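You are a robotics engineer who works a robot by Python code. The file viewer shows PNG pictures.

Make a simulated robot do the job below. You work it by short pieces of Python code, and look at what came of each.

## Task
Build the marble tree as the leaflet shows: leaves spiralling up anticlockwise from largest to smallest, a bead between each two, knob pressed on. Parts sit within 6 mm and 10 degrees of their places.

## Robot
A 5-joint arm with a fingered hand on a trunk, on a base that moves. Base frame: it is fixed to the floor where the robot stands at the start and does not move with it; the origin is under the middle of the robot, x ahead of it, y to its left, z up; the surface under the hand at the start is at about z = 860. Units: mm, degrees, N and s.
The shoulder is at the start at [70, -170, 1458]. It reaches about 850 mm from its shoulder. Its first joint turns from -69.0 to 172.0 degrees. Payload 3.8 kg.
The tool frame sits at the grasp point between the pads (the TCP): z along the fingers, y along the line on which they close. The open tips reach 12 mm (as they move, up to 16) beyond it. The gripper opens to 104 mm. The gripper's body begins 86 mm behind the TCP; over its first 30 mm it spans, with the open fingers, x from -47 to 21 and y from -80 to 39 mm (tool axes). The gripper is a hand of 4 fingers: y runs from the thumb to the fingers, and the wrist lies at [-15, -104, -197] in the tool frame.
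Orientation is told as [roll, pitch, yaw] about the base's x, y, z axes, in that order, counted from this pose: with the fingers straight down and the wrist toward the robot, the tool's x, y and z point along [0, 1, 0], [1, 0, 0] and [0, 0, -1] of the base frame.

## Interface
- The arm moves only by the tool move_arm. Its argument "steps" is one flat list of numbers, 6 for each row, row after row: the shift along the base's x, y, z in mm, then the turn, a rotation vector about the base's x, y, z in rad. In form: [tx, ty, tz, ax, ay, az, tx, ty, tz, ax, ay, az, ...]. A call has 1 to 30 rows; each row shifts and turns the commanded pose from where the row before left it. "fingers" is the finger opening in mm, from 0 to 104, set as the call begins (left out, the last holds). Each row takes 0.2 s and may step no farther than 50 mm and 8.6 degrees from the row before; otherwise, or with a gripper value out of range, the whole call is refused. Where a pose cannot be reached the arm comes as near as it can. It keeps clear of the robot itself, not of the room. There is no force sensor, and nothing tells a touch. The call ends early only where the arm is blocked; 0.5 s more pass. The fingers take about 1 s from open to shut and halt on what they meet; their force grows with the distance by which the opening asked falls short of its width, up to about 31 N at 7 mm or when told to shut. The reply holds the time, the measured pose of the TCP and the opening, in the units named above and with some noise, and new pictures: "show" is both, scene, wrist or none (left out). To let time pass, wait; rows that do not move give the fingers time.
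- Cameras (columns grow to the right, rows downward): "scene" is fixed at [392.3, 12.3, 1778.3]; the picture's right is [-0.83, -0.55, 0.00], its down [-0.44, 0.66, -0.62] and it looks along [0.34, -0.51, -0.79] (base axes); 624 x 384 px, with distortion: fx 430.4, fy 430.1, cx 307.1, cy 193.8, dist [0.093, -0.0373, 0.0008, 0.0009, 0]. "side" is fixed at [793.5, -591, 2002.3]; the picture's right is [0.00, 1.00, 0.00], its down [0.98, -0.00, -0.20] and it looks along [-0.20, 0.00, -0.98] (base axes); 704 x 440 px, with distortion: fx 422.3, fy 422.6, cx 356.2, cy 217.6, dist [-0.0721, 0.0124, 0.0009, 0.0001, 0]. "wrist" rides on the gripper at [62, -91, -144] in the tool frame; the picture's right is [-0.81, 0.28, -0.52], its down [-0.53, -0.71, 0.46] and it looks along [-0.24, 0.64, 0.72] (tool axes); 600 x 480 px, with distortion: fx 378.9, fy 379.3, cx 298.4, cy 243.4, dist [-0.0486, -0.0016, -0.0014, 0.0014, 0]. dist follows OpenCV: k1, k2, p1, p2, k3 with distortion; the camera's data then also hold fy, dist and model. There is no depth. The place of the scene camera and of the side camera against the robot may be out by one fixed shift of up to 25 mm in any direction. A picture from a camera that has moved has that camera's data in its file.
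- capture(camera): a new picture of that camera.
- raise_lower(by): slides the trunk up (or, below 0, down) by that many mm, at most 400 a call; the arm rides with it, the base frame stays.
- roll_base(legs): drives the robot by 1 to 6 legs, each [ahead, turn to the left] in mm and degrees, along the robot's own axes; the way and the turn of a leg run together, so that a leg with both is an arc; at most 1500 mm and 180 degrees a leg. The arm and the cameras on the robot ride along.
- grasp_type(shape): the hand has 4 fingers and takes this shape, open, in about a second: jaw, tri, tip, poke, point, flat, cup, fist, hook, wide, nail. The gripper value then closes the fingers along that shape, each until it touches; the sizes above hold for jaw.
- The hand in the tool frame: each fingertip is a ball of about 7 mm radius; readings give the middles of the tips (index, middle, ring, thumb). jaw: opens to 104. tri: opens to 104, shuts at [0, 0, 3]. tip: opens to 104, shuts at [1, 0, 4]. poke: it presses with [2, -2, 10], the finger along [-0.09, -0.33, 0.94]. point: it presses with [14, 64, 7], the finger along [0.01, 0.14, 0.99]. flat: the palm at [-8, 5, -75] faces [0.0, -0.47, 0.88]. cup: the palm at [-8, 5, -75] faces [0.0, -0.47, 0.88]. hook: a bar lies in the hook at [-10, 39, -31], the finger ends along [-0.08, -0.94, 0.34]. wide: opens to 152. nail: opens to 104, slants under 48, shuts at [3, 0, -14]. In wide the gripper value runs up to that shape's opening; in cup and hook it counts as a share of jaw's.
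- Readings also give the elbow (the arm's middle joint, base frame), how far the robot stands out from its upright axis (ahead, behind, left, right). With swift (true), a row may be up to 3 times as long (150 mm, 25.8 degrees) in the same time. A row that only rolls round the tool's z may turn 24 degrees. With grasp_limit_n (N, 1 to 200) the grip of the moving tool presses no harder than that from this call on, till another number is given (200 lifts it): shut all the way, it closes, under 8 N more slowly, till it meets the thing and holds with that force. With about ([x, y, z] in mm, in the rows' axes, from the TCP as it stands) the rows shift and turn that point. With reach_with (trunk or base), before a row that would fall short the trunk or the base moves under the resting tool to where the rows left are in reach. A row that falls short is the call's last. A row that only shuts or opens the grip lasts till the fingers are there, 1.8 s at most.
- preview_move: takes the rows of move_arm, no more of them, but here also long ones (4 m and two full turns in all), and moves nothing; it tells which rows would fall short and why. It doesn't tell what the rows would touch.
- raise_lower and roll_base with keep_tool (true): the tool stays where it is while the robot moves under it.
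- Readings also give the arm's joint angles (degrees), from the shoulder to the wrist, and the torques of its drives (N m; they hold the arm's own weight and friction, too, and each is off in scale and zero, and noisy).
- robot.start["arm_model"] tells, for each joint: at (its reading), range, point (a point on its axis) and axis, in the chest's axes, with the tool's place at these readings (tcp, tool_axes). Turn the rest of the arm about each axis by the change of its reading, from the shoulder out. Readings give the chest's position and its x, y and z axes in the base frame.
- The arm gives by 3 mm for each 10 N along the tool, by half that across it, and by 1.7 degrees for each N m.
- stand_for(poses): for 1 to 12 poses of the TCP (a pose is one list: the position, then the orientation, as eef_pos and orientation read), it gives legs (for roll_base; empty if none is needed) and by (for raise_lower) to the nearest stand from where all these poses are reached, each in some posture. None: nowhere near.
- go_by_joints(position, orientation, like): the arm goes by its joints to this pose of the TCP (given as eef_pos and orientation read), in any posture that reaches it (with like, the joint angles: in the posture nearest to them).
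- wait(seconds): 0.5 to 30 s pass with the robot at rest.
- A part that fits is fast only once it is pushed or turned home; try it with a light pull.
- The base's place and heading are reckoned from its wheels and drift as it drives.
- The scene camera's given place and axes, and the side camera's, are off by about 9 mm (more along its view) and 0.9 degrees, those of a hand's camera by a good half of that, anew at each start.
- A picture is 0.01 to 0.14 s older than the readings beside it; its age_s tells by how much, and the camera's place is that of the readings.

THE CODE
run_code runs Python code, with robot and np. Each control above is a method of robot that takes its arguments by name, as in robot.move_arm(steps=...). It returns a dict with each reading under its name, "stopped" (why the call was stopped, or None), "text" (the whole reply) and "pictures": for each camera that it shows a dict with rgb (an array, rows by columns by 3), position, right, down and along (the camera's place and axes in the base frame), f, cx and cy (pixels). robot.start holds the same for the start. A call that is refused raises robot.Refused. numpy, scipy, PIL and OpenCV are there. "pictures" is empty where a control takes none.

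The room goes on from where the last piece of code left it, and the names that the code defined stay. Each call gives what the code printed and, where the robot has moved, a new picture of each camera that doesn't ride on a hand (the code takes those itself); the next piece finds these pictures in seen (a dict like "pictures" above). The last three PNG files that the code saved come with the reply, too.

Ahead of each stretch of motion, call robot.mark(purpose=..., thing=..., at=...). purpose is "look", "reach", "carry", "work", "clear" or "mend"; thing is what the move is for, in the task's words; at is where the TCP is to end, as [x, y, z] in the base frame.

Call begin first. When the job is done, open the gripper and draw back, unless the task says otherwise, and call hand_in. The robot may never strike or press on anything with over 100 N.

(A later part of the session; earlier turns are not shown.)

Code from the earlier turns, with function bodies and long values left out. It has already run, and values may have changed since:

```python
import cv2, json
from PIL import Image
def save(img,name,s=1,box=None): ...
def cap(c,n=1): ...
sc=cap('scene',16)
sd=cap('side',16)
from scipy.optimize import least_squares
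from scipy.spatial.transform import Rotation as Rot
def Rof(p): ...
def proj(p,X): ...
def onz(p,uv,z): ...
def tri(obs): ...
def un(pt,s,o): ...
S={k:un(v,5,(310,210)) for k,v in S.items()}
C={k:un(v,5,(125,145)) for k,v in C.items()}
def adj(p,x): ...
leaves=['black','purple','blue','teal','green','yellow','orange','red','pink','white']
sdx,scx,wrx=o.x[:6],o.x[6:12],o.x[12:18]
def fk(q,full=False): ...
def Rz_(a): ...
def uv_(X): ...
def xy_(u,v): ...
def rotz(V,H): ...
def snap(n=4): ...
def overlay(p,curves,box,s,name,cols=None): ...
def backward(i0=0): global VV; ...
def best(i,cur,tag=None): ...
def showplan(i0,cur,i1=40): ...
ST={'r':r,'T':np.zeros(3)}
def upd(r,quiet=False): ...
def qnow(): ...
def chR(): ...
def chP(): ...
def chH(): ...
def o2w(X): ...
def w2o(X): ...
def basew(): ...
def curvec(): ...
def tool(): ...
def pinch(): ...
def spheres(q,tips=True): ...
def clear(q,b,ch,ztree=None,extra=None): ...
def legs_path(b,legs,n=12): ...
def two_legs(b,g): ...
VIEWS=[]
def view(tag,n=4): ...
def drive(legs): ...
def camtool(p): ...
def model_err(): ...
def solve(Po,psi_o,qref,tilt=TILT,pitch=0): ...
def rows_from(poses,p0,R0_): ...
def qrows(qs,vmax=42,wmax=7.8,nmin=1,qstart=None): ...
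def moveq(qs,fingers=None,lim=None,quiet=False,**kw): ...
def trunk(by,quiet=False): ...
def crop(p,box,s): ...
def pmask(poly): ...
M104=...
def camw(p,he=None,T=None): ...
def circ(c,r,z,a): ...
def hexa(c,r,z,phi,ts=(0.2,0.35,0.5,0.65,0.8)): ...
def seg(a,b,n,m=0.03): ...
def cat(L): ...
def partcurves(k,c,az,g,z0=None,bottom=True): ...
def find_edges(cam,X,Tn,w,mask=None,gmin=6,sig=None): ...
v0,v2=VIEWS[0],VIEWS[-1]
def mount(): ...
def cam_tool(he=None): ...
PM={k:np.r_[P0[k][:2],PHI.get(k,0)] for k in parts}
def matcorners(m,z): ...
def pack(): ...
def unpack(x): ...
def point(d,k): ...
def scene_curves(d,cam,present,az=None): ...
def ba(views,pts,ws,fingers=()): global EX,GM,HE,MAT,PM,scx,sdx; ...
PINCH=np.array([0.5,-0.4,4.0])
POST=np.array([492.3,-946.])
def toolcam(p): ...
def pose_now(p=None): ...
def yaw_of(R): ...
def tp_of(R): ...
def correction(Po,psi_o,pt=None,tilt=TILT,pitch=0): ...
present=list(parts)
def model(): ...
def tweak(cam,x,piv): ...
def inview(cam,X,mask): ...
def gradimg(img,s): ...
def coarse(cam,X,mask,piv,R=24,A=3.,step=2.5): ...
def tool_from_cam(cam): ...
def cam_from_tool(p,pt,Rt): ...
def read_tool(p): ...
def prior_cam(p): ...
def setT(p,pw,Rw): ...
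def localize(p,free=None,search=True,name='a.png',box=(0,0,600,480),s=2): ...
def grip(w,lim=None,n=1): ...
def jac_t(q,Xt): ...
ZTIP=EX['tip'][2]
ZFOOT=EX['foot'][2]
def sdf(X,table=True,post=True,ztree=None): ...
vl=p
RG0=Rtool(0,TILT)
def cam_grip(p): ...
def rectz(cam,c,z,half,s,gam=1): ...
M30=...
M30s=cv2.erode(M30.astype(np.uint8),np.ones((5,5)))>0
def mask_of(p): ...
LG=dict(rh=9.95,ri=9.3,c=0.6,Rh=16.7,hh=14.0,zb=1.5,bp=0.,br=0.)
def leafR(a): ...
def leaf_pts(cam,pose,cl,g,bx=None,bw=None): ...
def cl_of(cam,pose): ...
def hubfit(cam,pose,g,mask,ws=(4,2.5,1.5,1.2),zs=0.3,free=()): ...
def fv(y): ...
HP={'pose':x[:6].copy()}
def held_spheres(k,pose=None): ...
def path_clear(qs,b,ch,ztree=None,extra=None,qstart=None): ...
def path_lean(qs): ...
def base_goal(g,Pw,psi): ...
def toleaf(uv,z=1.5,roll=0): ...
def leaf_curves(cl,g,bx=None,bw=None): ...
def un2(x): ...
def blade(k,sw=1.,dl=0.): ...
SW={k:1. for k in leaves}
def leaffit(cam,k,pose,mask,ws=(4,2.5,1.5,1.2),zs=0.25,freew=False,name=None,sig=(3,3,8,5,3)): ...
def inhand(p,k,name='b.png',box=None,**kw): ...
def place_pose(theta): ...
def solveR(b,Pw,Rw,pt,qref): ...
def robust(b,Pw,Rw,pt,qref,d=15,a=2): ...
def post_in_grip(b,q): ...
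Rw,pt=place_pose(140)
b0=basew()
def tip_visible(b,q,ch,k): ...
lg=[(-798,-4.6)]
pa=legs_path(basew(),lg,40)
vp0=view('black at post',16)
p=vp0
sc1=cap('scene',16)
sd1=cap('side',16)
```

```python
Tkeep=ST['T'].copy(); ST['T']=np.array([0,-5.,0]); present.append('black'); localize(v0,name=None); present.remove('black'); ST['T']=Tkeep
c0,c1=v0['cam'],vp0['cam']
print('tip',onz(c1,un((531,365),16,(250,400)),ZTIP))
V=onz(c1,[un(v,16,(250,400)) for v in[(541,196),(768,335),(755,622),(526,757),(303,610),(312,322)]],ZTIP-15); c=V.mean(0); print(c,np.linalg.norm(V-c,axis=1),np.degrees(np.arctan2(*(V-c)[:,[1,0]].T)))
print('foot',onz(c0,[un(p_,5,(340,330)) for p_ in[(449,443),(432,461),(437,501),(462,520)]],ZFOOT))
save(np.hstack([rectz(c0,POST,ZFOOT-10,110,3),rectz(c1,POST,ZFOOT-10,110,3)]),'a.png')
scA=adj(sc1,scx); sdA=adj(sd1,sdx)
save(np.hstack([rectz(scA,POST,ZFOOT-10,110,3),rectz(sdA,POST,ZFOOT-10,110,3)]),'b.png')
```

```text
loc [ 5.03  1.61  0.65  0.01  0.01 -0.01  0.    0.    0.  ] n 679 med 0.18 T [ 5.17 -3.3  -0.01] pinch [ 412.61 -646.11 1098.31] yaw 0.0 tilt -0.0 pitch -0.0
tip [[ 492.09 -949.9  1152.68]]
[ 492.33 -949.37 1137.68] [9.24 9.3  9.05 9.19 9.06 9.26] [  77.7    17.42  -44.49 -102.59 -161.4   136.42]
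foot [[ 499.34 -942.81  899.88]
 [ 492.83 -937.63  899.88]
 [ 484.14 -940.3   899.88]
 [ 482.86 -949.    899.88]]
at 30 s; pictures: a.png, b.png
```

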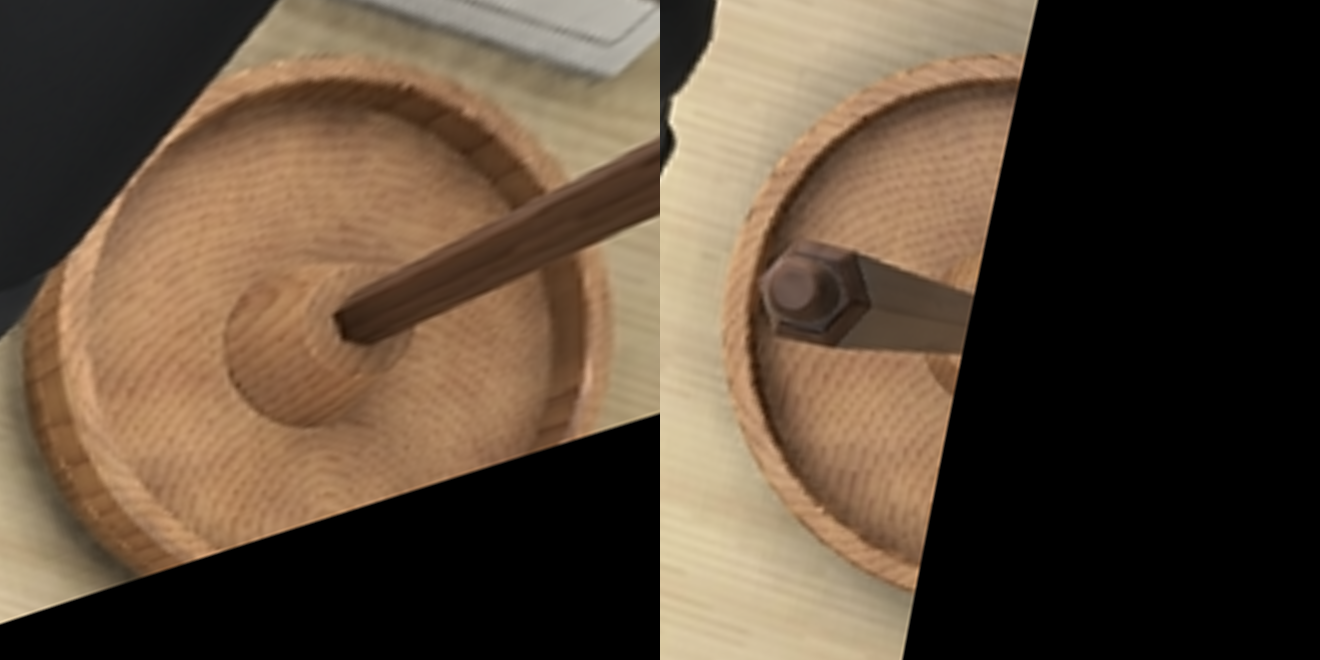

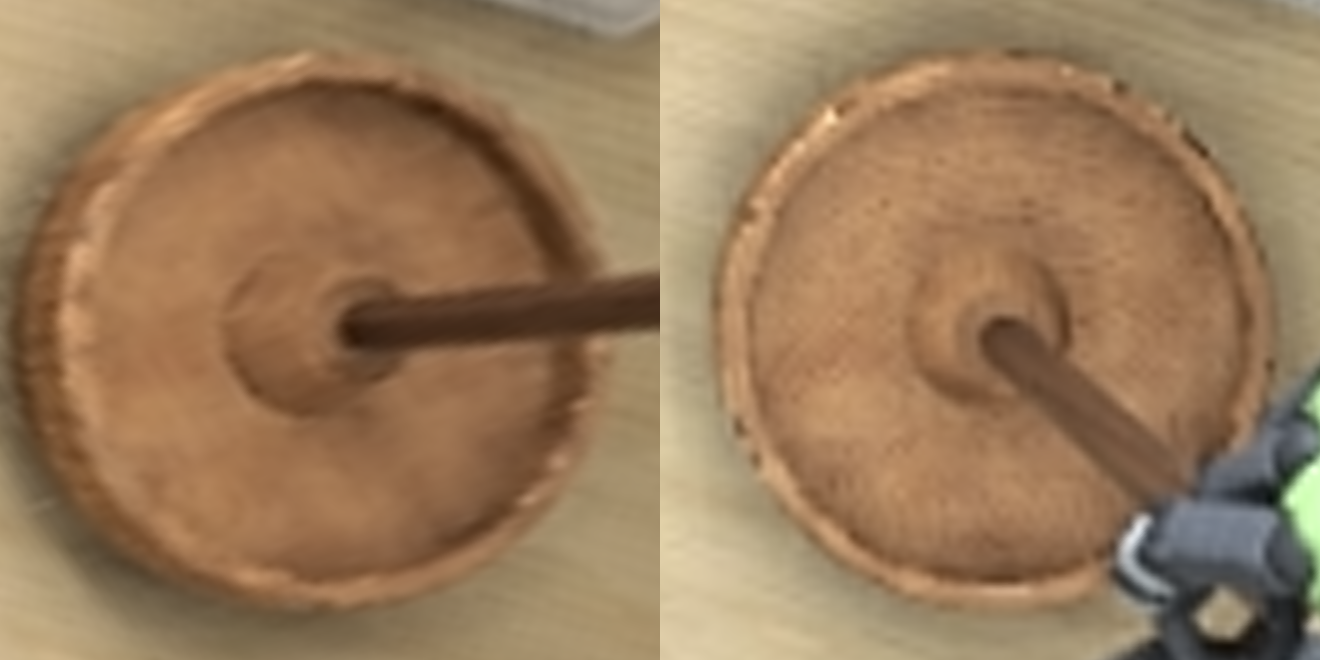

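```python
PG=dict(rp=9.22,zh=1137.7,zt=1152.7,rt=3.1,rin=82.,rout=90.5,zr=890.,zf=900.,rboss=26.,zboss=880.)
PP_=np.array([492.3,-949.3,17.2]); STACK={'z':ZFOOT}
def post_curves(pp,g,cpos,zlow=None,top=True,dish=True):
    c=pp[:2]; out={}; zlow=(g['zf'] if zlow is None else zlow)
    a=np.radians(PP_[2]+60*np.arange(6)); V0=PP_[:2]+9.22*np.c_[np.cos(a),np.sin(a)]; dv=V0-cpos[:2]; d0=PP_[:2]-cpos[:2]
    ang=np.arctan2(d0[0]*dv[:,1]-d0[1]*dv[:,0],dv@d0); a=np.radians(pp[2]+60*np.arange(6)); V=c+g['rp']*np.c_[np.cos(a),np.sin(a)]
    ids=[ang.argmin(),ang.argmax()]
    if zlow<1125: out['side']=cat([seg([*V[i],zlow+3],[*V[i],1135.],30,0.01) for i in ids])
    if top:
        X,T=hexa(c,g['rp'],g['zh'],pp[2]); X0,_=hexa(PP_[:2],9.22,1137.7,PP_[2]); dn=(cpos-[*PP_[:2],1137.7]); sl=np.hypot(*dn[:2])/dn[2]
        nn=np.radians(PP_[2]+30+60*np.repeat(np.arange(6),5)); k=(np.c_[np.cos(nn),np.sin(nn)]@dn[:2]/dn[2])>-0.3
        out['hex']=(X[k],T[k]); out['peg']=circ(c,g['rt'],g['zt'],np.arange(0,360,30.))
    if dish:
        out['rin']=circ(c,g['rin'],g['zr'],np.arange(0,360,5.)); out['rout']=circ(c,g['rout'],g['zr'],np.arange(0,360,5.))
    return out
def postmask(cam,pp):
    m=np.zeros(cam['rgb'].shape[:2],np.uint8); X=np.r_[circ(pp,11,895,np.arange(0,360,30))[0],circ(pp,10.5,1150,np.arange(0,360,30))[0]]
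    X=np.array([x if (x-cam['position'])@Rof(cam)[2]>40 else np.r_[x[:2],895] for x in X]); q=dict(cam); q['dist']=np.zeros(5)
    cv2.fillConvexPoly(m,cv2.convexHull(np.clip(proj(q,X),-3000,3000).astype(np.int32)),1); return cv2.dilate(m,np.ones((7,7)))>0
KS=['rp','zh','zt','rt','rin','rout','zr']
cams=[(c0,M104,False),(c1,M30s,True),(scA,None,False),(sdA,None,False)]
x=np.r_[PP_,[PG[k] for k in KS],np.zeros(24)]; x0=x.copy()
def cv_(x,i):
    cam,m,top=cams[i]; g={**PG,**dict(zip(KS,x[3:10]))}; return post_curves(x[:3],g,cam['position'],top=top)
def tw(x,i): return tweak(cams[i][0],x[10+6*i:16+6*i],np.r_[POST,1000.])
tipobs=[(2,C['tip']),(3,S['tip'])]
for w in(4,2.5,1.5,1.2):
    E=[]
    for i,(cam,m,top) in enumerate(cams):
        cs=cv_(x,i); pm_=postmask(cam,x[:3]); m0=np.zeros_like(pm_) if m is None else m
        rr=[find_edges(tw(x,i),*c,w if i<2 else min(w,2),(m0|pm_) if k[0]=='r' else m0,gmin=4) for k,c in cs.items()]; E.append([np.concatenate(a) for a in zip(*rr)])
    def f(x):
        r=[(((proj(tw(x,i),cat(list(cv_(x,i).values()))[0])-e)*n).sum(1)/(0.5 if i<2 else 0.8))[ok] for i,(e,n,ok) in enumerate(E)]
        r+=[(proj(tw(x,i),[*x[:2],x[5]-1])[0]-uv)/0.3 for i,uv in tipobs]
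        return np.r_[np.concatenate(r),(x-x0)/np.r_[5,5,3,.3,4,4,.5,3,3,5,[.7,.7,.5,.05,.05,.1]*2,[1.5,1.5,1.5,.05,.05,.1]*2]]
    o=least_squares(f,x,loss='cauchy',max_nfev=15); x=o.x
sg=np.sqrt(np.diag(np.linalg.inv(o.jac.T@o.jac))); print(x[:10],sg[:10]); print(x[10:].reshape(4,6))
overlay(c1,[proj(tw(x,1),c[0]) for c in cv_(x,1).values()],(190,390,380,480),7,'a.png')
overlay(c0,[proj(tw(x,0),c[0]) for c in cv_(x,0).values()],(350,340,540,480),6,'b.png')
overlay(scA,[proj(tw(x,2),c[0]) for c in cv_(x,2).values()]+[proj(tw(x,2),[[*x[:2],x[5]],[*x[:2],x[4]]])],(430,60,545,190),8,'c.png')
```

```text
[ 492.41 -948.73   16.34    9.25 1135.39 1152.05    3.89   83.8    91.02  889.85] [0.5  0.62 1.12 0.06 1.2  1.17 0.15 0.19 0.23 0.86]
[[-0.06  0.23  0.05 -0.01  0.    0.  ]
 [-0.04  0.08 -0.06 -0.02  0.01  0.  ]
 [-0.2  -0.85  0.4   0.01 -0.   -0.  ]
 [ 0.89 -1.03  0.01  0.01  0.01  0.  ]]
at 30 s; pictures: a.png, b.png, c.png
```

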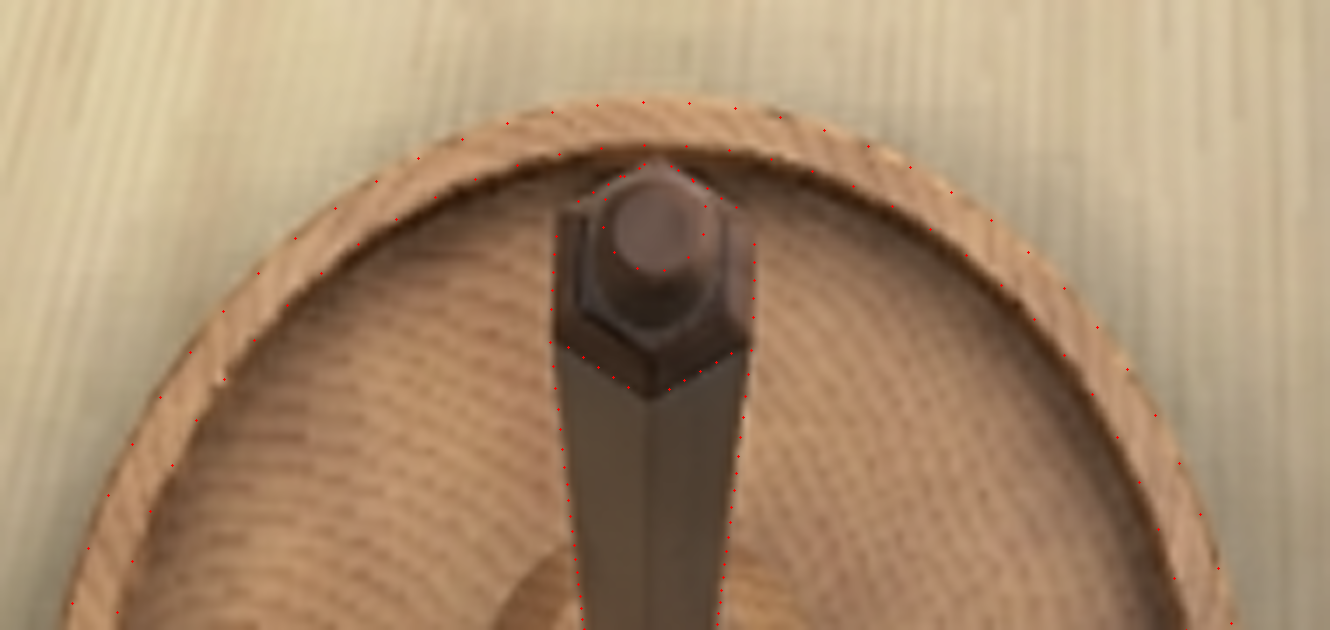

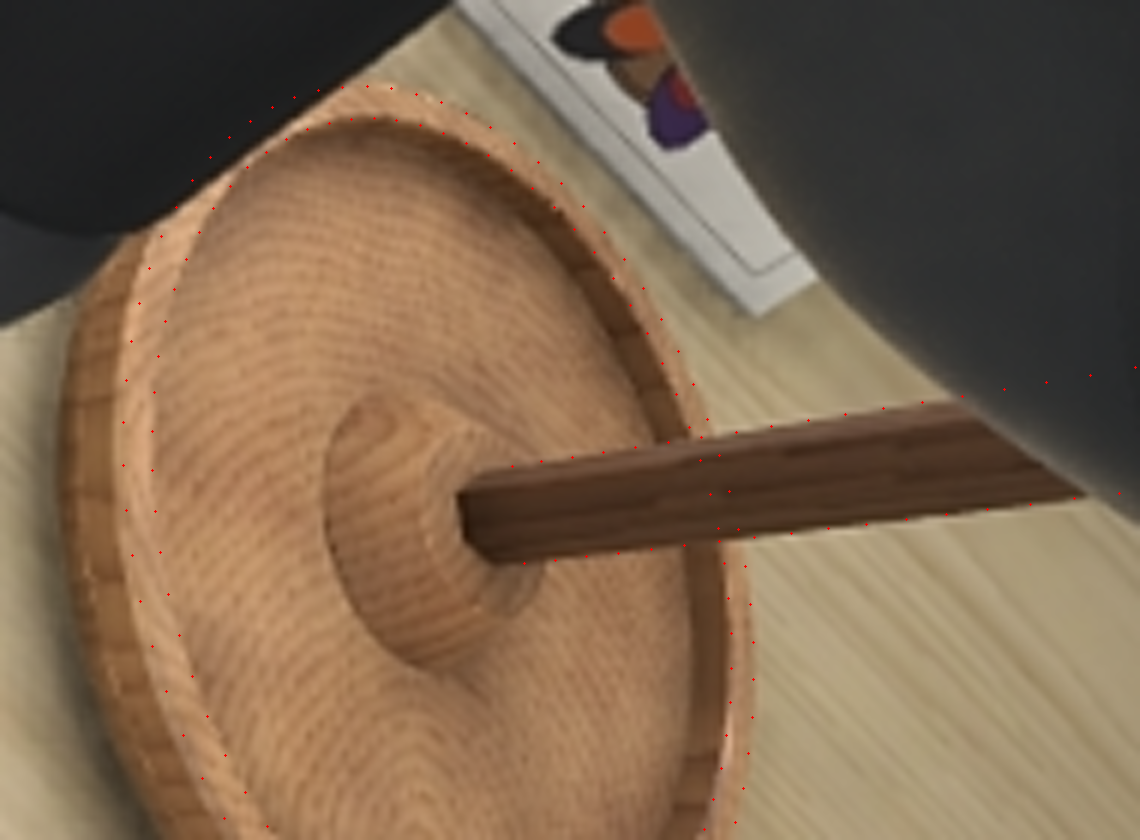

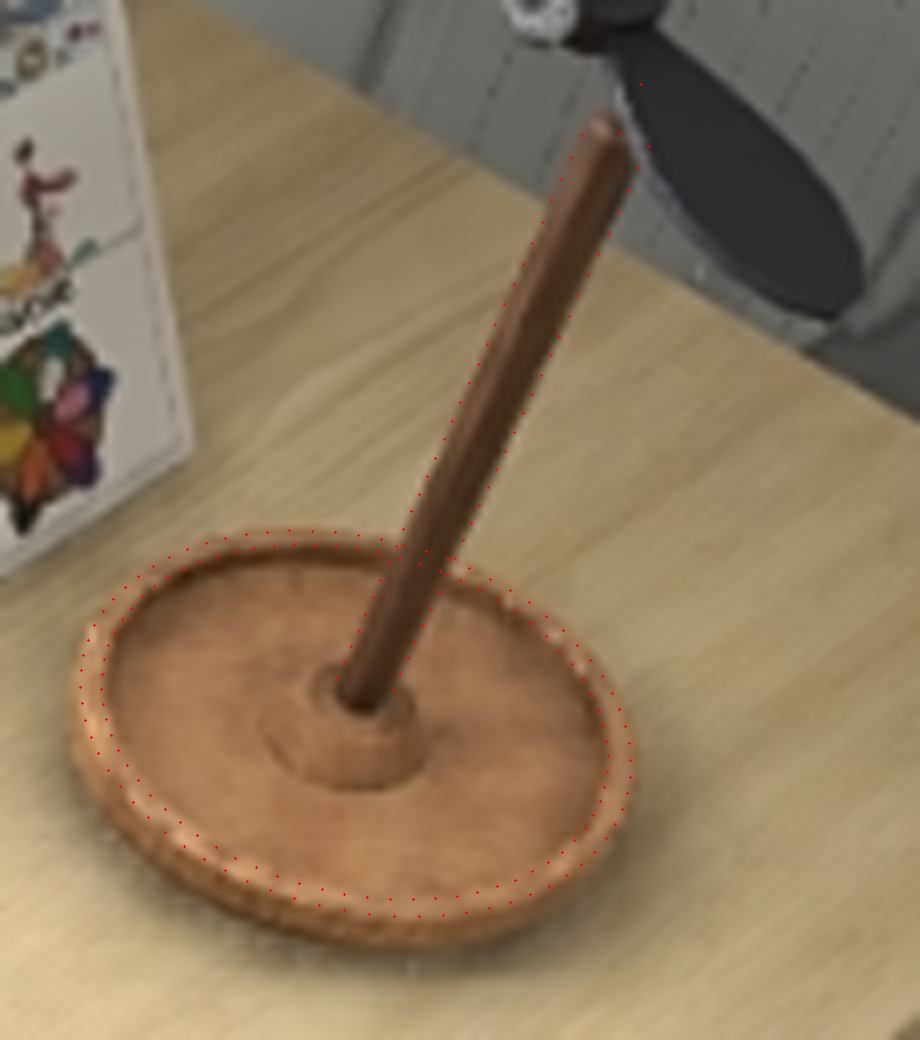

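```python
PP_=np.array([492.4,-948.8,16.8]); PG.update(dict(zip(KS,x[3:10]))); PG['rt']=3.4; PG['zt']=1152.6; POST=PP_[:2].copy(); ZTIP=1153.; TH0=PP_[2]+120
ex_=[onz(c1,un(v,2,(0,0)),866)[0] for v in[(237,958),(300,762),(346,622),(410,447),(470,277),(505,180)]]; print(uv_(np.array(ex_)))
print(uv_(onz(c0,[un(v,3,(0,0)) for v in[(0,738),(380,1130),(683,1438)]],866)))
print('sill',[uv_(onz(c1,[un(v,2,(0,0)) for v in[(899,62),(945,200),(985,305)]],z))[:,0] for z in(955,965,975)],[uv_(onz(vl['cam'],[un(v,2,(0,0)) for v in[(0,181),(200,90),(390,0)]],z))[:,0] for z in(955,965,975)])
ev=uv_(np.array(ex_)); co=np.polyfit(ev[:,1],ev[:,0],1); print(co)
TE=np.array([np.polyval(co,-400),co[0],866.])
def table_edge(te): return seg(np.r_[xy_(te[0]+te[1]*-650,-1050),te[2]],np.r_[xy_(te[0]+te[1]*540,140),te[2]],70)
te=TE.copy()
for w in(4,2,1.2):
    E=[find_edges(c,*table_edge(te),w,m) for c,m in((c1,M30s),(c0,M104),(vl['cam'],M30s))]
    o=least_squares(lambda t:np.r_[np.concatenate([(((proj(c,table_edge(t)[0])-e)*n).sum(1)/.5)[ok] for c,(e,n,ok) in zip((c1,c0,vl['cam']),E)]),(t[2]-866)/1],te,loss='cauchy'); te=o.x
print(te,np.degrees(te[1]),np.median(np.abs(o.fun))*.5); TE=te
PLACED=[]   # (name, z of bottom, yaw)
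def fill(m,cam,X):
    if ((X-cam['position'])@Rof(cam)[2]).min()<30: return
    cv2.fillConvexPoly(m,cv2.convexHull(np.clip(proj({**cam,'dist':cam['dist']*(np.abs(proj({**cam,'dist':np.zeros(5)},X)-300).max()<520)},X),-3000,3000).astype(np.int32)),1)
def leaf_hulls(k,pose):
    R=leafR(pose[3:]); c=circ([0,0],17,0,np.arange(0,360,20))[0]; out=[np.r_[c+[0,0,7],c-[0,0,7]]@R.T+pose[:3]]
    if k in leaves:
        bx,bw=blade(k,SW[k]); V=np.r_[np.c_[bx,bw,0*bx],np.c_[bx,-bw,0*bx]]@leafR([0,0,LG['br']]).T; out.append(np.r_[V+[0,0,1.5],V-[0,0,2]]@R.T+pose[:3])
    return out
def heldmask(p,k):
    m=np.zeros((480,600),np.uint8)
    if k: 
        for X in leaf_hulls(k,HP['pose']): fill(m,cam_grip(p),X)
    return cv2.dilate(m,np.ones((7,7)))>0
def treemask(cam):
    m=np.zeros(cam['rgb'].shape[:2],np.uint8)
    for k,z,a in PLACED:
        for X in leaf_hulls(k,np.r_[PP_[:2],z+7,a,0,0]): fill(m,cam,X)
    return cv2.dilate(m,np.ones((7,7)))>0
def blade_edges(k,c,z,a,cpos):
    pose=np.r_[c,z+7,a,0,0]; bx,bw=blade(k,SW[k]); Rb=leafR([0,0,LG['br']]); cl=leafR([a,0,0]).T@(cpos-pose[:3]); L=[]
    for s in(1,-1):
        V=np.c_[bx,s*bw,0*bx]@Rb.T+[0,0,LG['zb']+1.5]
        for i in range(len(bx)-1):
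            nrm=-s*np.cross(V[i+1]-V[i],Rb[:,2]); dv=cl-V[i]
            if nrm@dv/np.linalg.norm(nrm)/np.linalg.norm(dv)<0.15: L.append(seg(V[i],V[i+1],4,0.2))
    if not L: return np.zeros((0,3)),np.zeros((0,3))
    X,T=cat(L); return X@leafR([a,0,0]).T+pose[:3],T@leafR([a,0,0]).T
def locpost(p,k,search=False,name='a.png',box=(0,0,600,480),s=2,ws=(4,2.5,1.5,1.2),upd_post=True):
    global POST
    cam0=prior_cam(p); piv=tool_from_cam(cam0)[0]; m0=mask_of(p)|heldmask(p,k); pres=list(present); cp=cam0['position']
    az={j:np.degrees(np.arctan2(*(cp[:2]-PM[j][:2])[::-1])) for j in pres}
    fixed=cat(list(scene_curves(model(),cam0,pres,az).values())+[table_edge(TE)]); lv=[a for a in PLACED if a[0] in leaves][-5:]
    ztop=piv[2]+12 if k and piv[2]<1150 else None
    def groups(x):
        pp=PP_+x[6:9]; cs=post_curves(pp,PG,cp,zlow=STACK['z'],top=ztop is None); G=[('post',cat([c for j,c in cs.items() if j[0]!='r']))] if any(j[0]!='r' for j in cs) else []
        G+=[('rim',cat([cs['rin'],cs['rout']])),('fixed',fixed)]
        bl=[]
        for j,z,a in lv:
            X,T=blade_edges(j,PP_[:2],z,a,cp); bl.append((rotz(X-np.r_[PP_[:2],0],x[8])+np.r_[pp[:2],0],T))
        if bl: G.append(('leaf',cat(bl)))
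        return G
    x=np.zeros(9)
    if search:
        G=groups(x); Xs=[]
        for nm,(X,T) in G:
            X=X[inview(cam0,X,m0 if nm in('post','leaf') else m0|treemask(cam0))]; Xs.append(X[::len(X)//160+1])
        x[:6],_=coarse(cam0,np.concatenate(Xs),m0,piv,R=search if search>1 else 26,step=2.)
    for w in ws:
        cam=tweak(cam0,x,piv); pm_=postmask(cam,PP_+x[6:9]); tm=treemask(cam); G=groups(x)
        E=[find_edges(cam,*c,w,m0 if nm=='post' else (m0|pm_ if nm=='leaf' else m0|pm_|tm),gmin=4) for nm,c in G]; e,n,ok=[np.concatenate(a) for a in zip(*E)]
        sgm=np.concatenate([np.full(len(c[0]),{'post':.4,'rim':.9,'fixed':1.2,'leaf':1.2}[nm]) for nm,c in G])
        f=lambda x:np.r_[(((proj(tweak(cam0,x,piv),np.concatenate([c[0] for nm,c in groups(x)]))-e)*n).sum(1)/sgm)[ok],x/[20,20,0.7,0.08,0.08,2,1.5,1.5,0.3]]
        o=least_squares(f,x,loss='cauchy' if w<4 else 'soft_l1',max_nfev=12); x=o.x
    cam=tweak(cam0,x,piv); pw,Rw=tool_from_cam(cam); setT(p,pw,Rw); p['cam']=cam; p['toolw']=(pw,Rw); X=np.concatenate([c[0] for nm,c in groups(x)])
    if upd_post: PP_[:]=PP_+x[6:9]; POST=PP_[:2].copy()
    print('locpost',x,'n',[(nm,int(e_[2].sum())) for (nm,c),e_ in zip(G,E)],'med',round(np.median(np.abs(o.fun[:-9]*sgm[ok])),2),'T',ST['T'],'post',PP_)
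    if name: overlay(p,[proj(cam,X[inview(cam,X,m0)])],box,s,name)
    if k: report(pw,Rw)
    return pw,Rw
def held_world(pw,Rw):
    ps=HP['pose']; c=pw+Rw@(PINCH+RG0.T@ps[:3]); R=Rw@RG0.T@leafR(ps[3:]); return c,R
def report(pw,Rw):
    c,R=held_world(pw,Rw); a=Rot.from_matrix(R).as_euler('ZYX',degrees=True)
    print('  part: off post (grip xy)',rotz(c[:2]-POST,-yaw_of(Rw)),'z mid',c[2].round(1),'yaw,pitch,roll',a,'| hand yaw %.1f tilt %.1f pitch %.1f'%(yaw_of(Rw),*tp_of(Rw)))
def aim(pw,Rw,Pw,Rt,pt):
    """from true tool pose (pw,Rw): joints that put tool point pt over Pw with rotation Rt; and its z then"""
    qa=qnow(); pf,Rf=fk(qa); H=chH()+ST['T'][2]; Rc=Rz_(H); off=pw+Rw@pt-Rc@(pf+Rf@pt); dR=(Rc@Rf)@Rw.T
    q,z=solveR(np.r_[off[:2],H],Pw,dR@Rt,pt,qa); return q,(None if q is None else off[2]+z)
pw,Rw=locpost(vp0,'black',name=None)
Rt,pt=place_pose(TH0); print(aim(pw,Rw,POST,Rt,pt),tp_of(Rt))
```

```text
[[ 561.09 -769.03  866.  ]
 [ 560.72 -653.91  866.  ]
 [ 560.22 -547.38  866.  ]
 [ 564.03 -366.    866.  ]
 [ 565.83  -99.03  866.  ]
 [ 567.65  127.82  866.  ]]
[[ 560.18 -292.27  866.  ]
 [ 559.6  -459.05  866.  ]
 [ 556.49 -593.6   866.  ]]
sill [array([1112.08, 1086.59, 1080.42]), array([1103.27, 1078.42, 1072.4 ]), array([1094.47, 1070.24, 1064.37])] [array([1141.54, 1128.43, 1120.4 ]), array([1119.9 , 1107.58, 1100.03]), array([1098.26, 1086.72, 1079.66])]
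[  0.01 566.51]
[561.11   0.01 861.08] 0.554982786513174 0.0716129551139725
locpost [ 0.13  0.77  0.25  0.01 -0.05 -0.01  0.13  0.65 -0.03] n [('post', 72), ('rim', 52), ('fixed', 613)] med 0.19 T [ 5.24 -7.29 -1.85] post [ 492.53 -948.15   16.77]
  part: off post (grip xy) [40.49  3.61] z mid 1195.4 yaw,pitch,roll [140.23   6.34   0.35] | hand yaw 61.5 tilt 30.1 pitch -0.1
(array([-44.41,  83.98,  30.5 ,  80.18, 115.4 ]), np.float64(1186.3898197004453)) (np.float64(36.26594051352542), np.float64(1.451563976817325))
at 30 s; pictures: none, as the robot has not moved
```

```python
q,z=aim(pw,Rw,POST,Rt,pt); moveq([q],vmax=25,nmin=3)
p=view('black over post',10); inhand(p,'black',name=None); pw,Rw=locpost(p,'black',upd_post=False)
```

```text
t 31.6 stopped None tcp [516.7, -924.9, 1192.1] [36.1, -1.4, 60.1] w 26.7 q [-44.5  84.1  30.3  80.4 115.3] chest [-190.8, -950.8, 1486.2] H 70.42
in hand [-0.61 -2.41 -0.1  78.06  6.49  0.4 ] med 0.11
locpost [-0.03 -0.72  0.22 -0.   -0.07  0.04 -0.11  0.07 -0.02] n [('post', 53), ('rim', 61), ('fixed', 718)] med 0.19 T [ 4.57 -8.34 -1.81] post [ 492.53 -948.15   16.77]
  part: off post (grip xy) [-2.07 -0.18] z mid 1188.2 yaw,pitch,roll [136.36   0.26   0.21] | hand yaw 58.2 tilt 36.1 pitch 1.5
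at 32 s; pictures: scene, side, a.png
```

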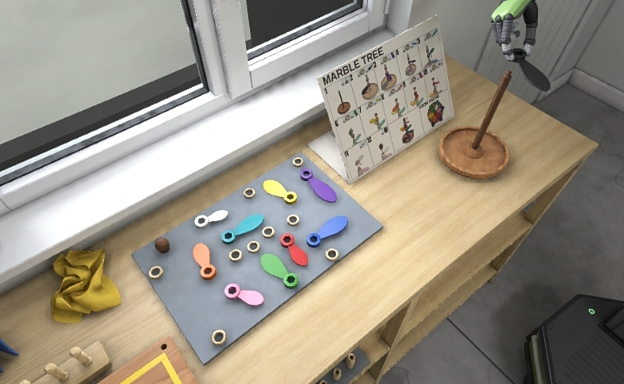

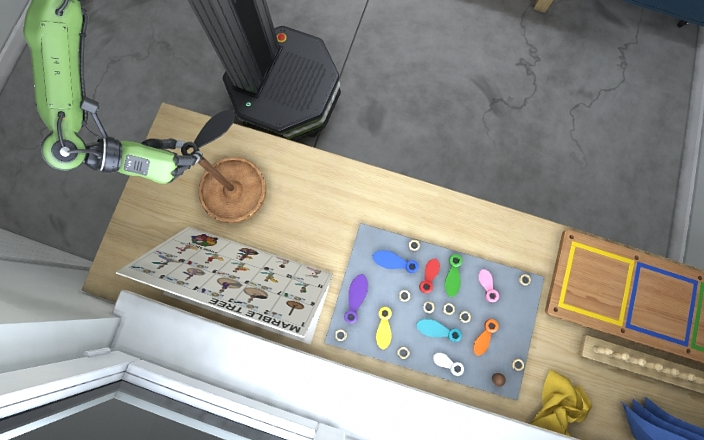

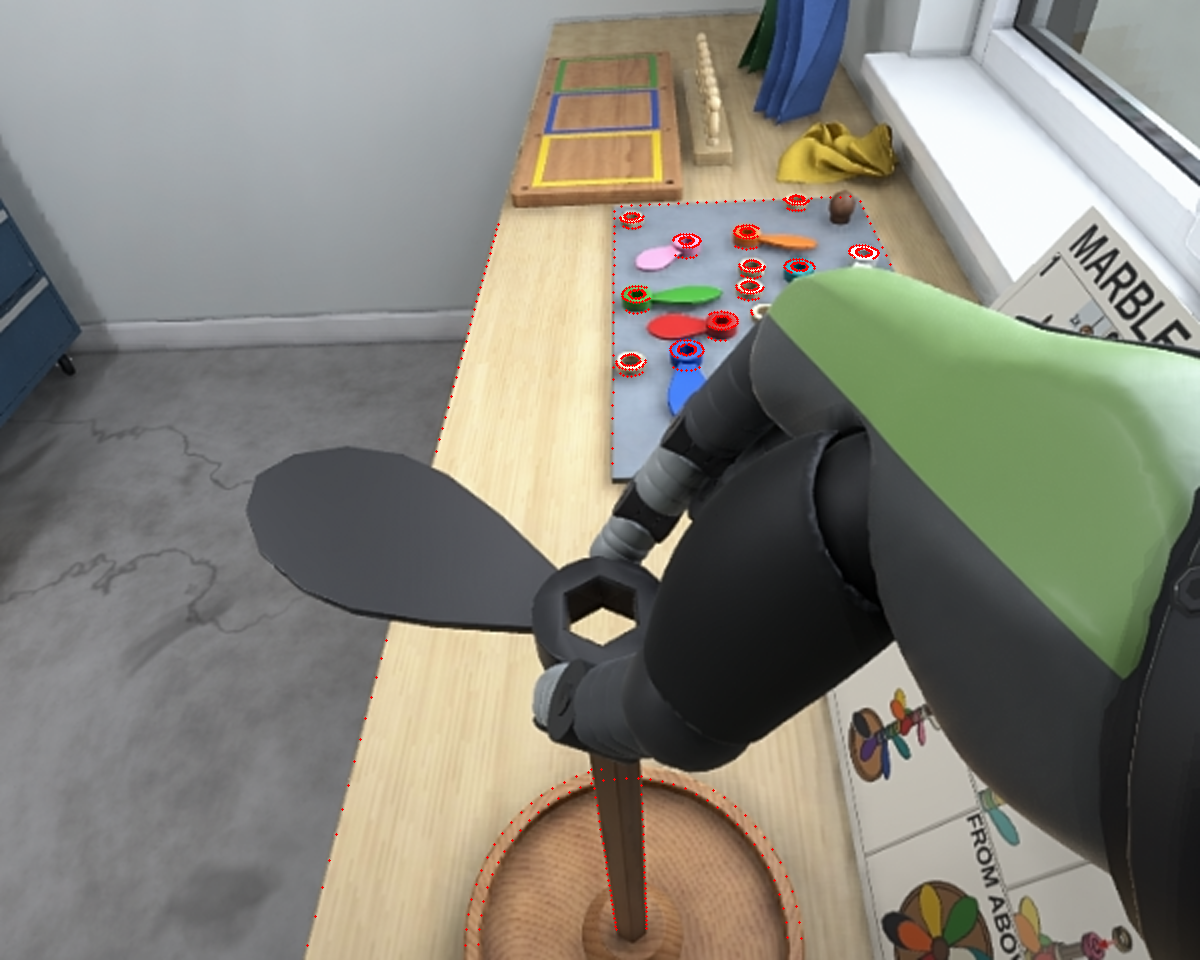

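```python
c,R=held_world(pw,Rw); robot.mark(purpose="carry",thing="largest leaf (black)",at=[492,-948,910])
trunk(1151.5-c[2])
p=view('black on peg',12); inhand(p,'black',name=None); pw,Rw=locpost(p,'black',upd_post=False,name=None)
def pegview(p,name='a.png',s=12):
    cam=p['cam']; q=dict(p); q['rgb']=np.clip((p['rgb']/255)**0.65*290,0,255)
    cs=[proj(cam,circ(POST,PG['rt'],PG['zt'],np.arange(0,360,20.))[0]),proj(cam,circ(POST,5,PG['zt']-2,np.arange(0,360,20.))[0])]
    a=overlay(q,[],(265,270,335,345),s,None); b=overlay(q,cs,(265,270,335,345),s,None); Image.fromarray(np.hstack([a,b])).save(name)
pegview(p)
```

```text
t 32.7 stopped None tcp [516.4, -926.1, 1155.4] [36.1, -1.5, 60.1] w 26.7 q [-44.5  84.   30.4  80.4 115.2] chest [-190.8, -950.9, 1450.7] H 70.42
in hand [-0.63 -2.42 -0.04 78.06  6.51  0.27] med 0.12
locpost [-0.39 -0.23  0.2   0.02 -0.1  -0.04 -0.15  0.12 -0.02] n [('post', 43), ('rim', 58), ('fixed', 772)] med 0.19 T [ 4.79 -8.25 -1.85] post [ 492.53 -948.15   16.77]
  part: off post (grip xy) [-2.84  0.31] z mid 1151.8 yaw,pitch,roll [136.38   0.27   0.01] | hand yaw 58.2 tilt 36.0 pitch 1.5
at 33 s; pictures: scene, side, a.png
```

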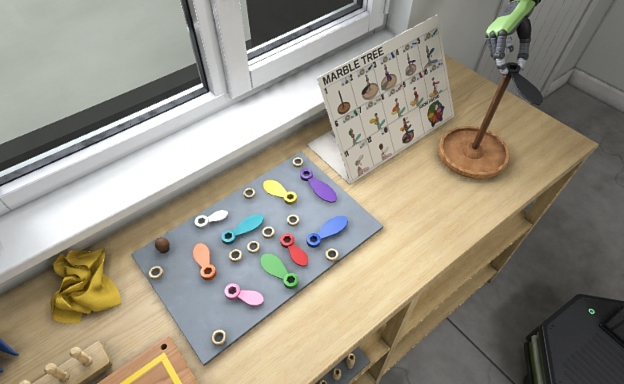

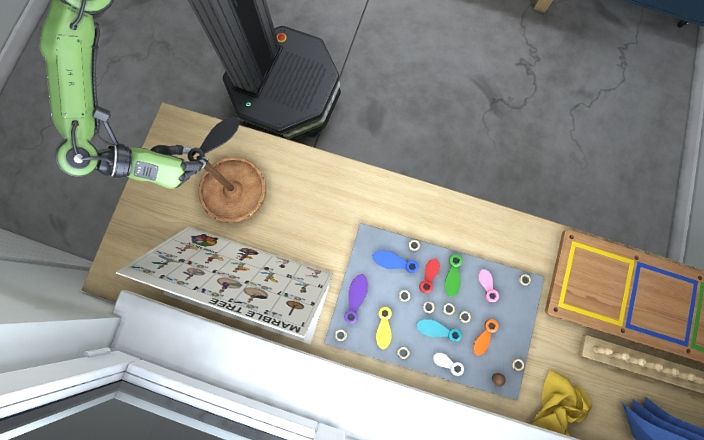

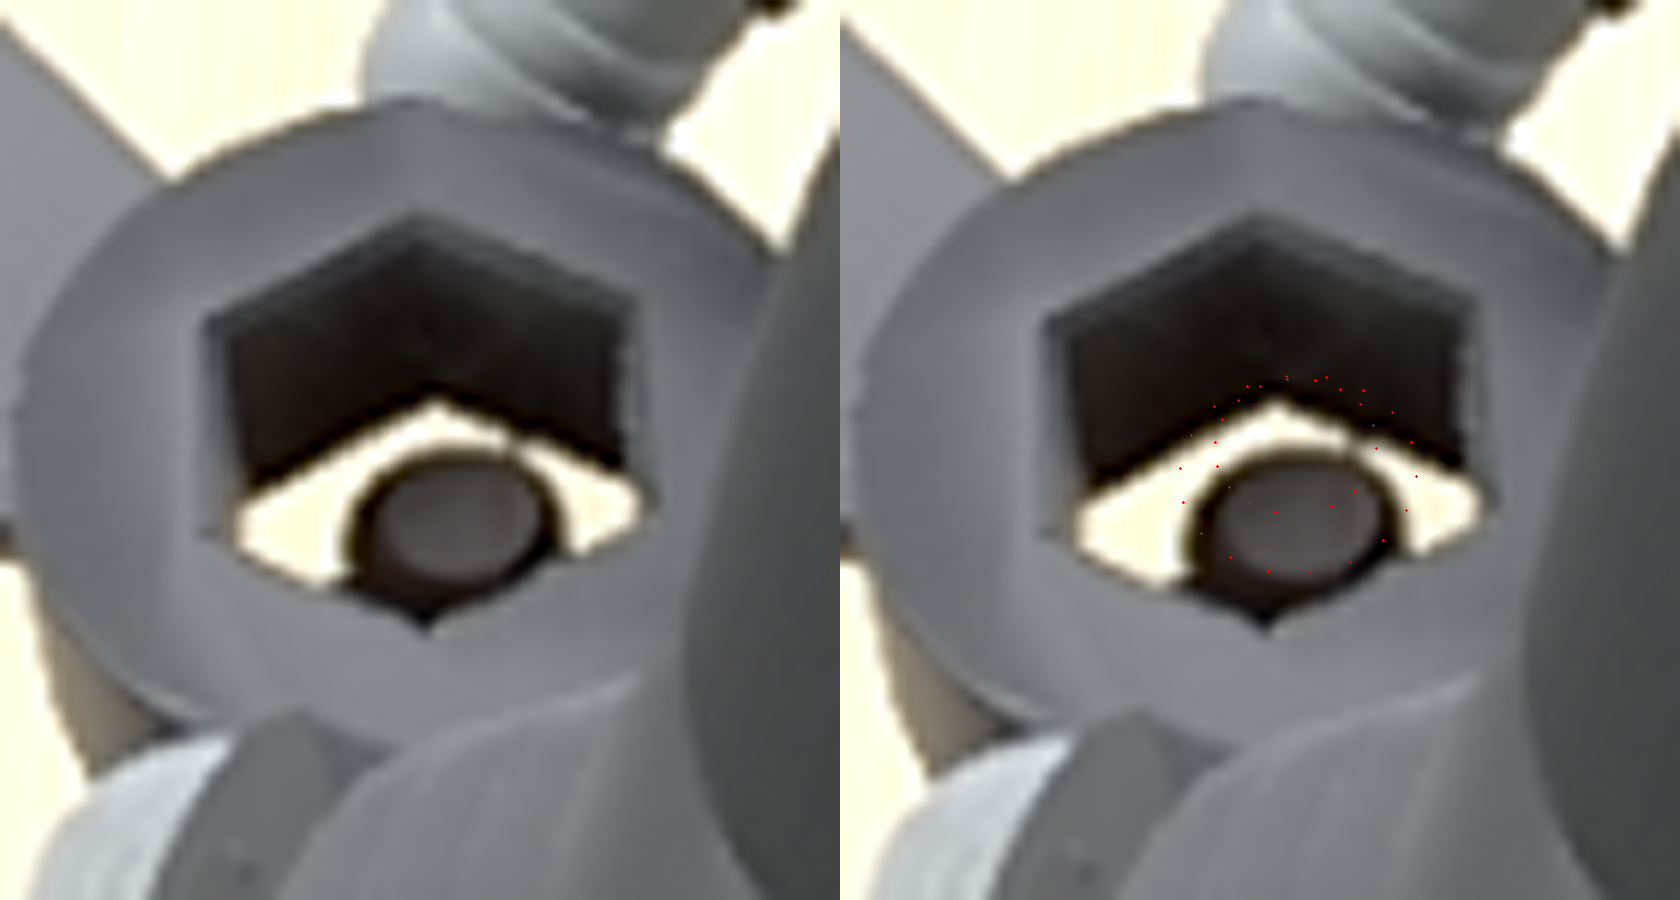

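```python
vpeg=p; sc2=cap('scene',20); sd2=cap('side',20); c,R=held_world(pw,Rw); top=c+R@[0,0,7]
scB,sdB=adj(sc2,scx),adj(sd2,sdx)
def hubcs(cam): return [proj(cam,hexa([0,0],10.4,7,0,(0,.5))[0]@R.T+c),proj(cam,circ([0,0],16.75,7,np.arange(0,360,20.))[0]@R.T+c)]
gam=lambda q,g=0.75,k=290:{**q,'rgb':np.clip((q['rgb']/255)**g*k,0,255)}
tipc=lambda cam:[proj(cam,circ(POST,3.5,1152.6,np.arange(0,360,45.))[0]),proj(cam,hexa(POST,9.24,1135.4,PP_[2],(0,))[0])]
A=[overlay(gam(scB),hubcs(scB),(495,55,530,95),20,None),overlay(gam(adj(sc,scx)),tipc(scB),(495,55,530,95),20,None)]
B=[overlay(gam(sdB),hubcs(sdB),(182,140,217,175),20,None),overlay(gam(adj(sd,sdx)),tipc(sdB),(182,140,217,175),20,None)]
Image.fromarray(np.hstack(A)).save('a.png'); Image.fromarray(np.hstack(B)).save('b.png')
print(tri([(vp0['cam'],un((531,365),16,(250,400))),(vpeg['cam'],un((458,517),12,(265,270)))]),top)
```

```text
(array([ 492.52, -947.56, 1146.38]), [array([-0.01, -0.  ]), array([ 0.01, -0.  ])]) [ 490.75 -950.38 1158.78]
at 33 s; pictures: a.png, b.png
```

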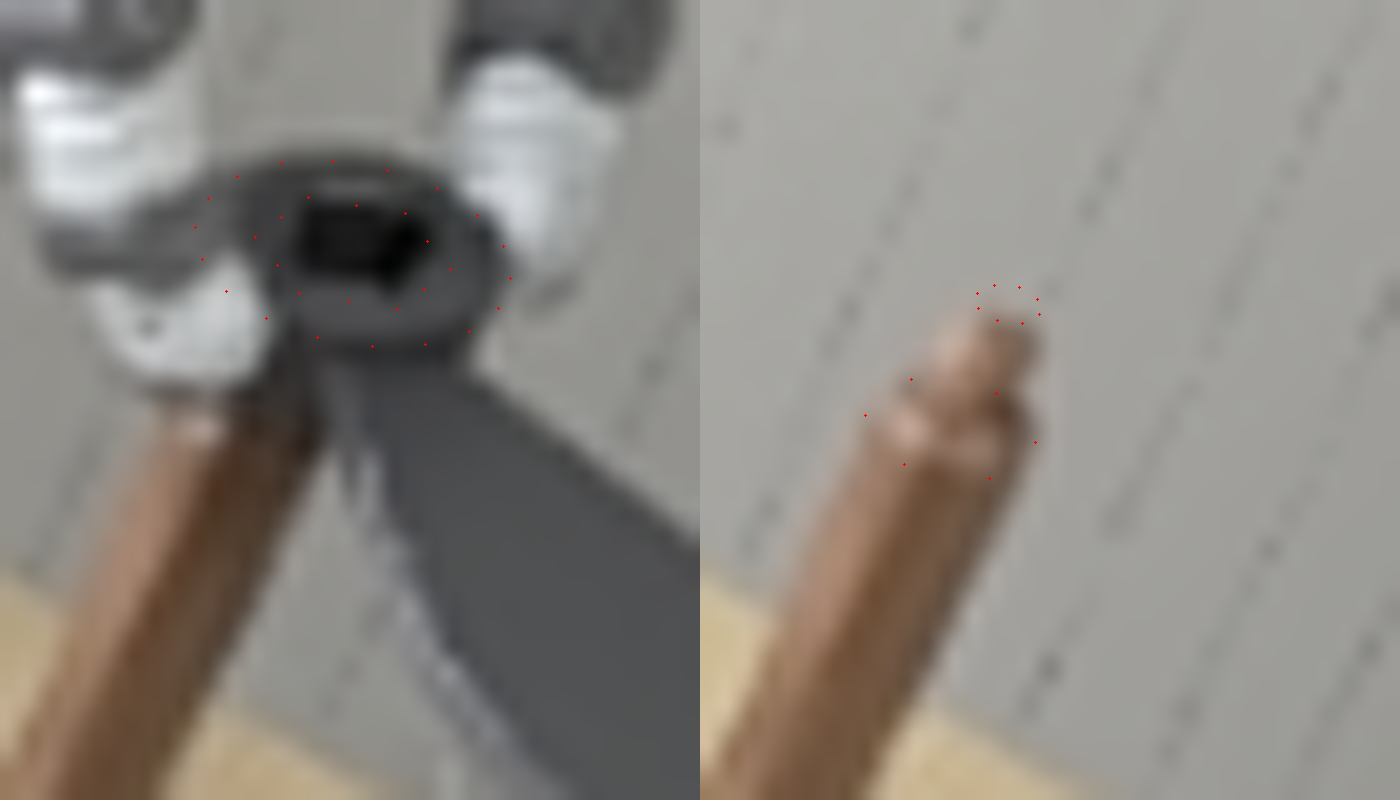

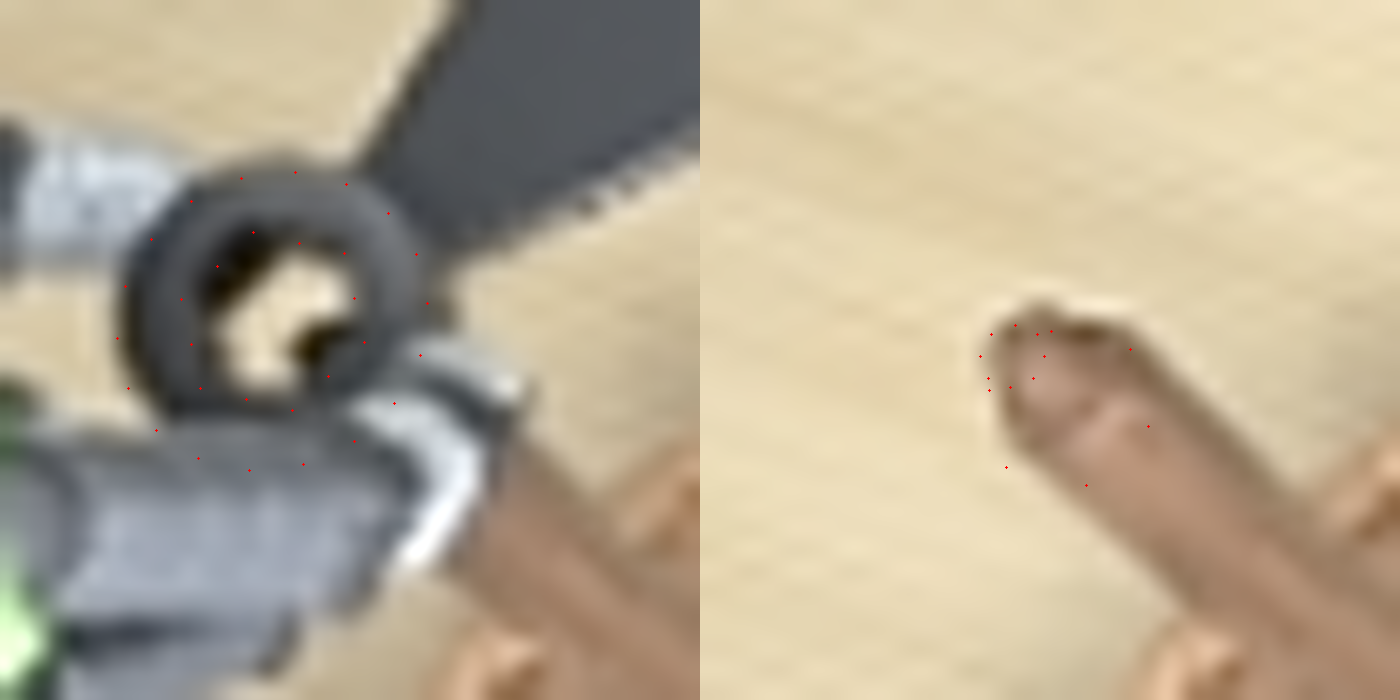

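```python
vover=VIEWS[-2]; PG.update(zt=1146.4,zh=1131.,rt=3.5); PP_[:2]=[492.5,-947.6]
_pc=post_curves
def post_curves(pp,g,cpos,zlow=None,top=True,dish=True):
    c=pp[:2]; out={}; zlow=(g['zf'] if zlow is None else zlow)
    a=np.radians(PP_[2]+60*np.arange(6)); V0=PP_[:2]+9.22*np.c_[np.cos(a),np.sin(a)]; dv=V0-cpos[:2]; d0=PP_[:2]-cpos[:2]
    ang=np.arctan2(d0[0]*dv[:,1]-d0[1]*dv[:,0],dv@d0); a=np.radians(pp[2]+60*np.arange(6)); V=c+g['rp']*np.c_[np.cos(a),np.sin(a)]
    if zlow<1118: out['side']=cat([seg([*V[i],zlow+3],[*V[i],1128.],max(4,int((1128-zlow)/6)),0.01) for i in (ang.argmin(),ang.argmax())])
    if top:
        X,T=hexa(c,g['rp'],g['zh'],pp[2]); dn=(cpos-[*PP_[:2],1131.])
        nn=np.radians(PP_[2]+30+60*np.repeat(np.arange(6),5)); k=(np.c_[np.cos(nn),np.sin(nn)]@dn[:2]/dn[2])>-0.1
        out['hex']=(X[k],T[k]); out['peg']=circ(c,g['rt'],g['zt'],np.arange(0,360,24.))
    if dish:
        out['rin']=circ(c,g['rin'],g['zr'],np.arange(0,360,5.)); out['rout']=circ(c,g['rout'],g['zr'],np.arange(0,360,5.))
    return out
def holemask(p):
    m=np.ones((480,600),np.uint8); ps=HP['pose']; X=hexa([0,0],9.0,7,0,(0,))[0]@leafR(ps[3:]).T+ps[:3]; cv2.fillConvexPoly(m,proj(cam_grip(p),X).round().astype(np.int32),0); return m>0
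mh=M30s|heldmask(vpeg,'black')
cams=[(v0['cam'],M104,0),(vp0['cam'],mh,1),(vover['cam'],mh,0),(vpeg['cam'],mh,2)]
KS=['rp','zh','zt','rt','rin','rout','zr','zf']
x=np.r_[PP_,[PG[k] for k in KS],np.zeros(24)]; x0=x.copy()
FX=[cat(list(scene_curves(model(),c[0],present).values())+[table_edge(TE)]) for c in cams]
def cv_(x,i):
    cam,m,top=cams[i]; g={**PG,**dict(zip(KS,x[3:11]))}; cs=post_curves(x[:3],g,cam['position'],zlow=903,top=top>0)
    if top==2: cs.pop('hex')
    if i!=1:
        X,T=hexa(x[:2],g['rp'],g['zf'],x[2],(.3,.5,.7)); nn=np.radians(PP_[2]+30+60*np.repeat(np.arange(6),3)); dn=cam['position'][:2]-PP_[:2]; k=np.c_[np.cos(nn),np.sin(nn)]@dn/np.linalg.norm(dn)>0.4; cs['foot']=(X[k],T[k])
    cs['fixed']=FX[i]; return cs
def tw(x,i): return tweak(cams[i][0],x[11+6*i:17+6*i],tool_from_cam(cams[i][0])[0])
for w in(3,2,1.5,1.2):
    E=[]
    for i,(cam,m,top) in enumerate(cams):
        cs=cv_(x,i); pm_=postmask(cam,x[:3])
        rr=[find_edges(tw(x,i),*c,w,(m|pm_) if k in('rin','rout','fixed') else (holemask(vpeg) if (k=='peg' and top==2) else m),gmin=3)+(np.full(len(c[0]),1.2 if k=='fixed' else .8 if k[0]=='r' else .4),) for k,c in cs.items()]; E.append([np.concatenate(a) for a in zip(*rr)])
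    def f(x):
        r=[(((proj(tw(x,i),cat(list(cv_(x,i).values()))[0])-e)*n).sum(1)/s_)[ok] for i,(e,n,ok,s_) in enumerate(E)]
        return np.r_[np.concatenate(r),(x-x0)/np.r_[5,5,3,.3,4,4,.5,3,3,5,5,[2,2,.5,.06,.06,.2]*4]]
    o=least_squares(f,x,loss='cauchy',max_nfev=10); x=o.x
sg=np.sqrt(np.diag(np.linalg.inv(o.jac.T@o.jac))); print(x[:3],dict(zip(KS,x[3:11].round(2))),sg[:11]); print(x[11:].reshape(4,6))
A=[overlay(gam(cams[i][0]),[proj(tw(x,i),c[0]) for c in cv_(x,i).values()],b,10,None) for i,b in((1,(260,405,310,480)),(2,(290,405,340,480)),(3,(275,275,325,350)))]
Image.fromarray(np.hstack(A)).save('a.png')
pw,Rw=tool_from_cam(tw(x,3)); POST=x[:2].copy(); report(pw,Rw)
```

```text
[ 492.31 -948.7    16.65] {'rp': np.float64(9.16), 'zh': np.float64(1134.24), 'zt': np.float64(1146.52), 'rt': np.float64(5.11), 'rin': np.float64(84.06), 'rout': np.float64(92.34), 'zr': np.float64(889.43), 'zf': np.float64(897.05)} [0.23 0.35 0.87 0.03 0.88 0.59 0.1  0.19 0.2  0.6  0.62]
[[ 0.05 -0.03  0.08 -0.    0.01  0.01]
 [-0.22 -0.58 -0.05  0.03 -0.01  0.  ]
 [ 0.05  0.18 -0.08 -0.    0.   -0.  ]
 [ 0.15  0.09  0.15 -0.01  0.02  0.  ]]
  part: off post (grip xy) [-2.1   0.33] z mid 1151.9 yaw,pitch,roll [136.38   0.26   0.03] | hand yaw 58.2 tilt 36.1 pitch 1.5
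at 33 s; pictures: a.png
```

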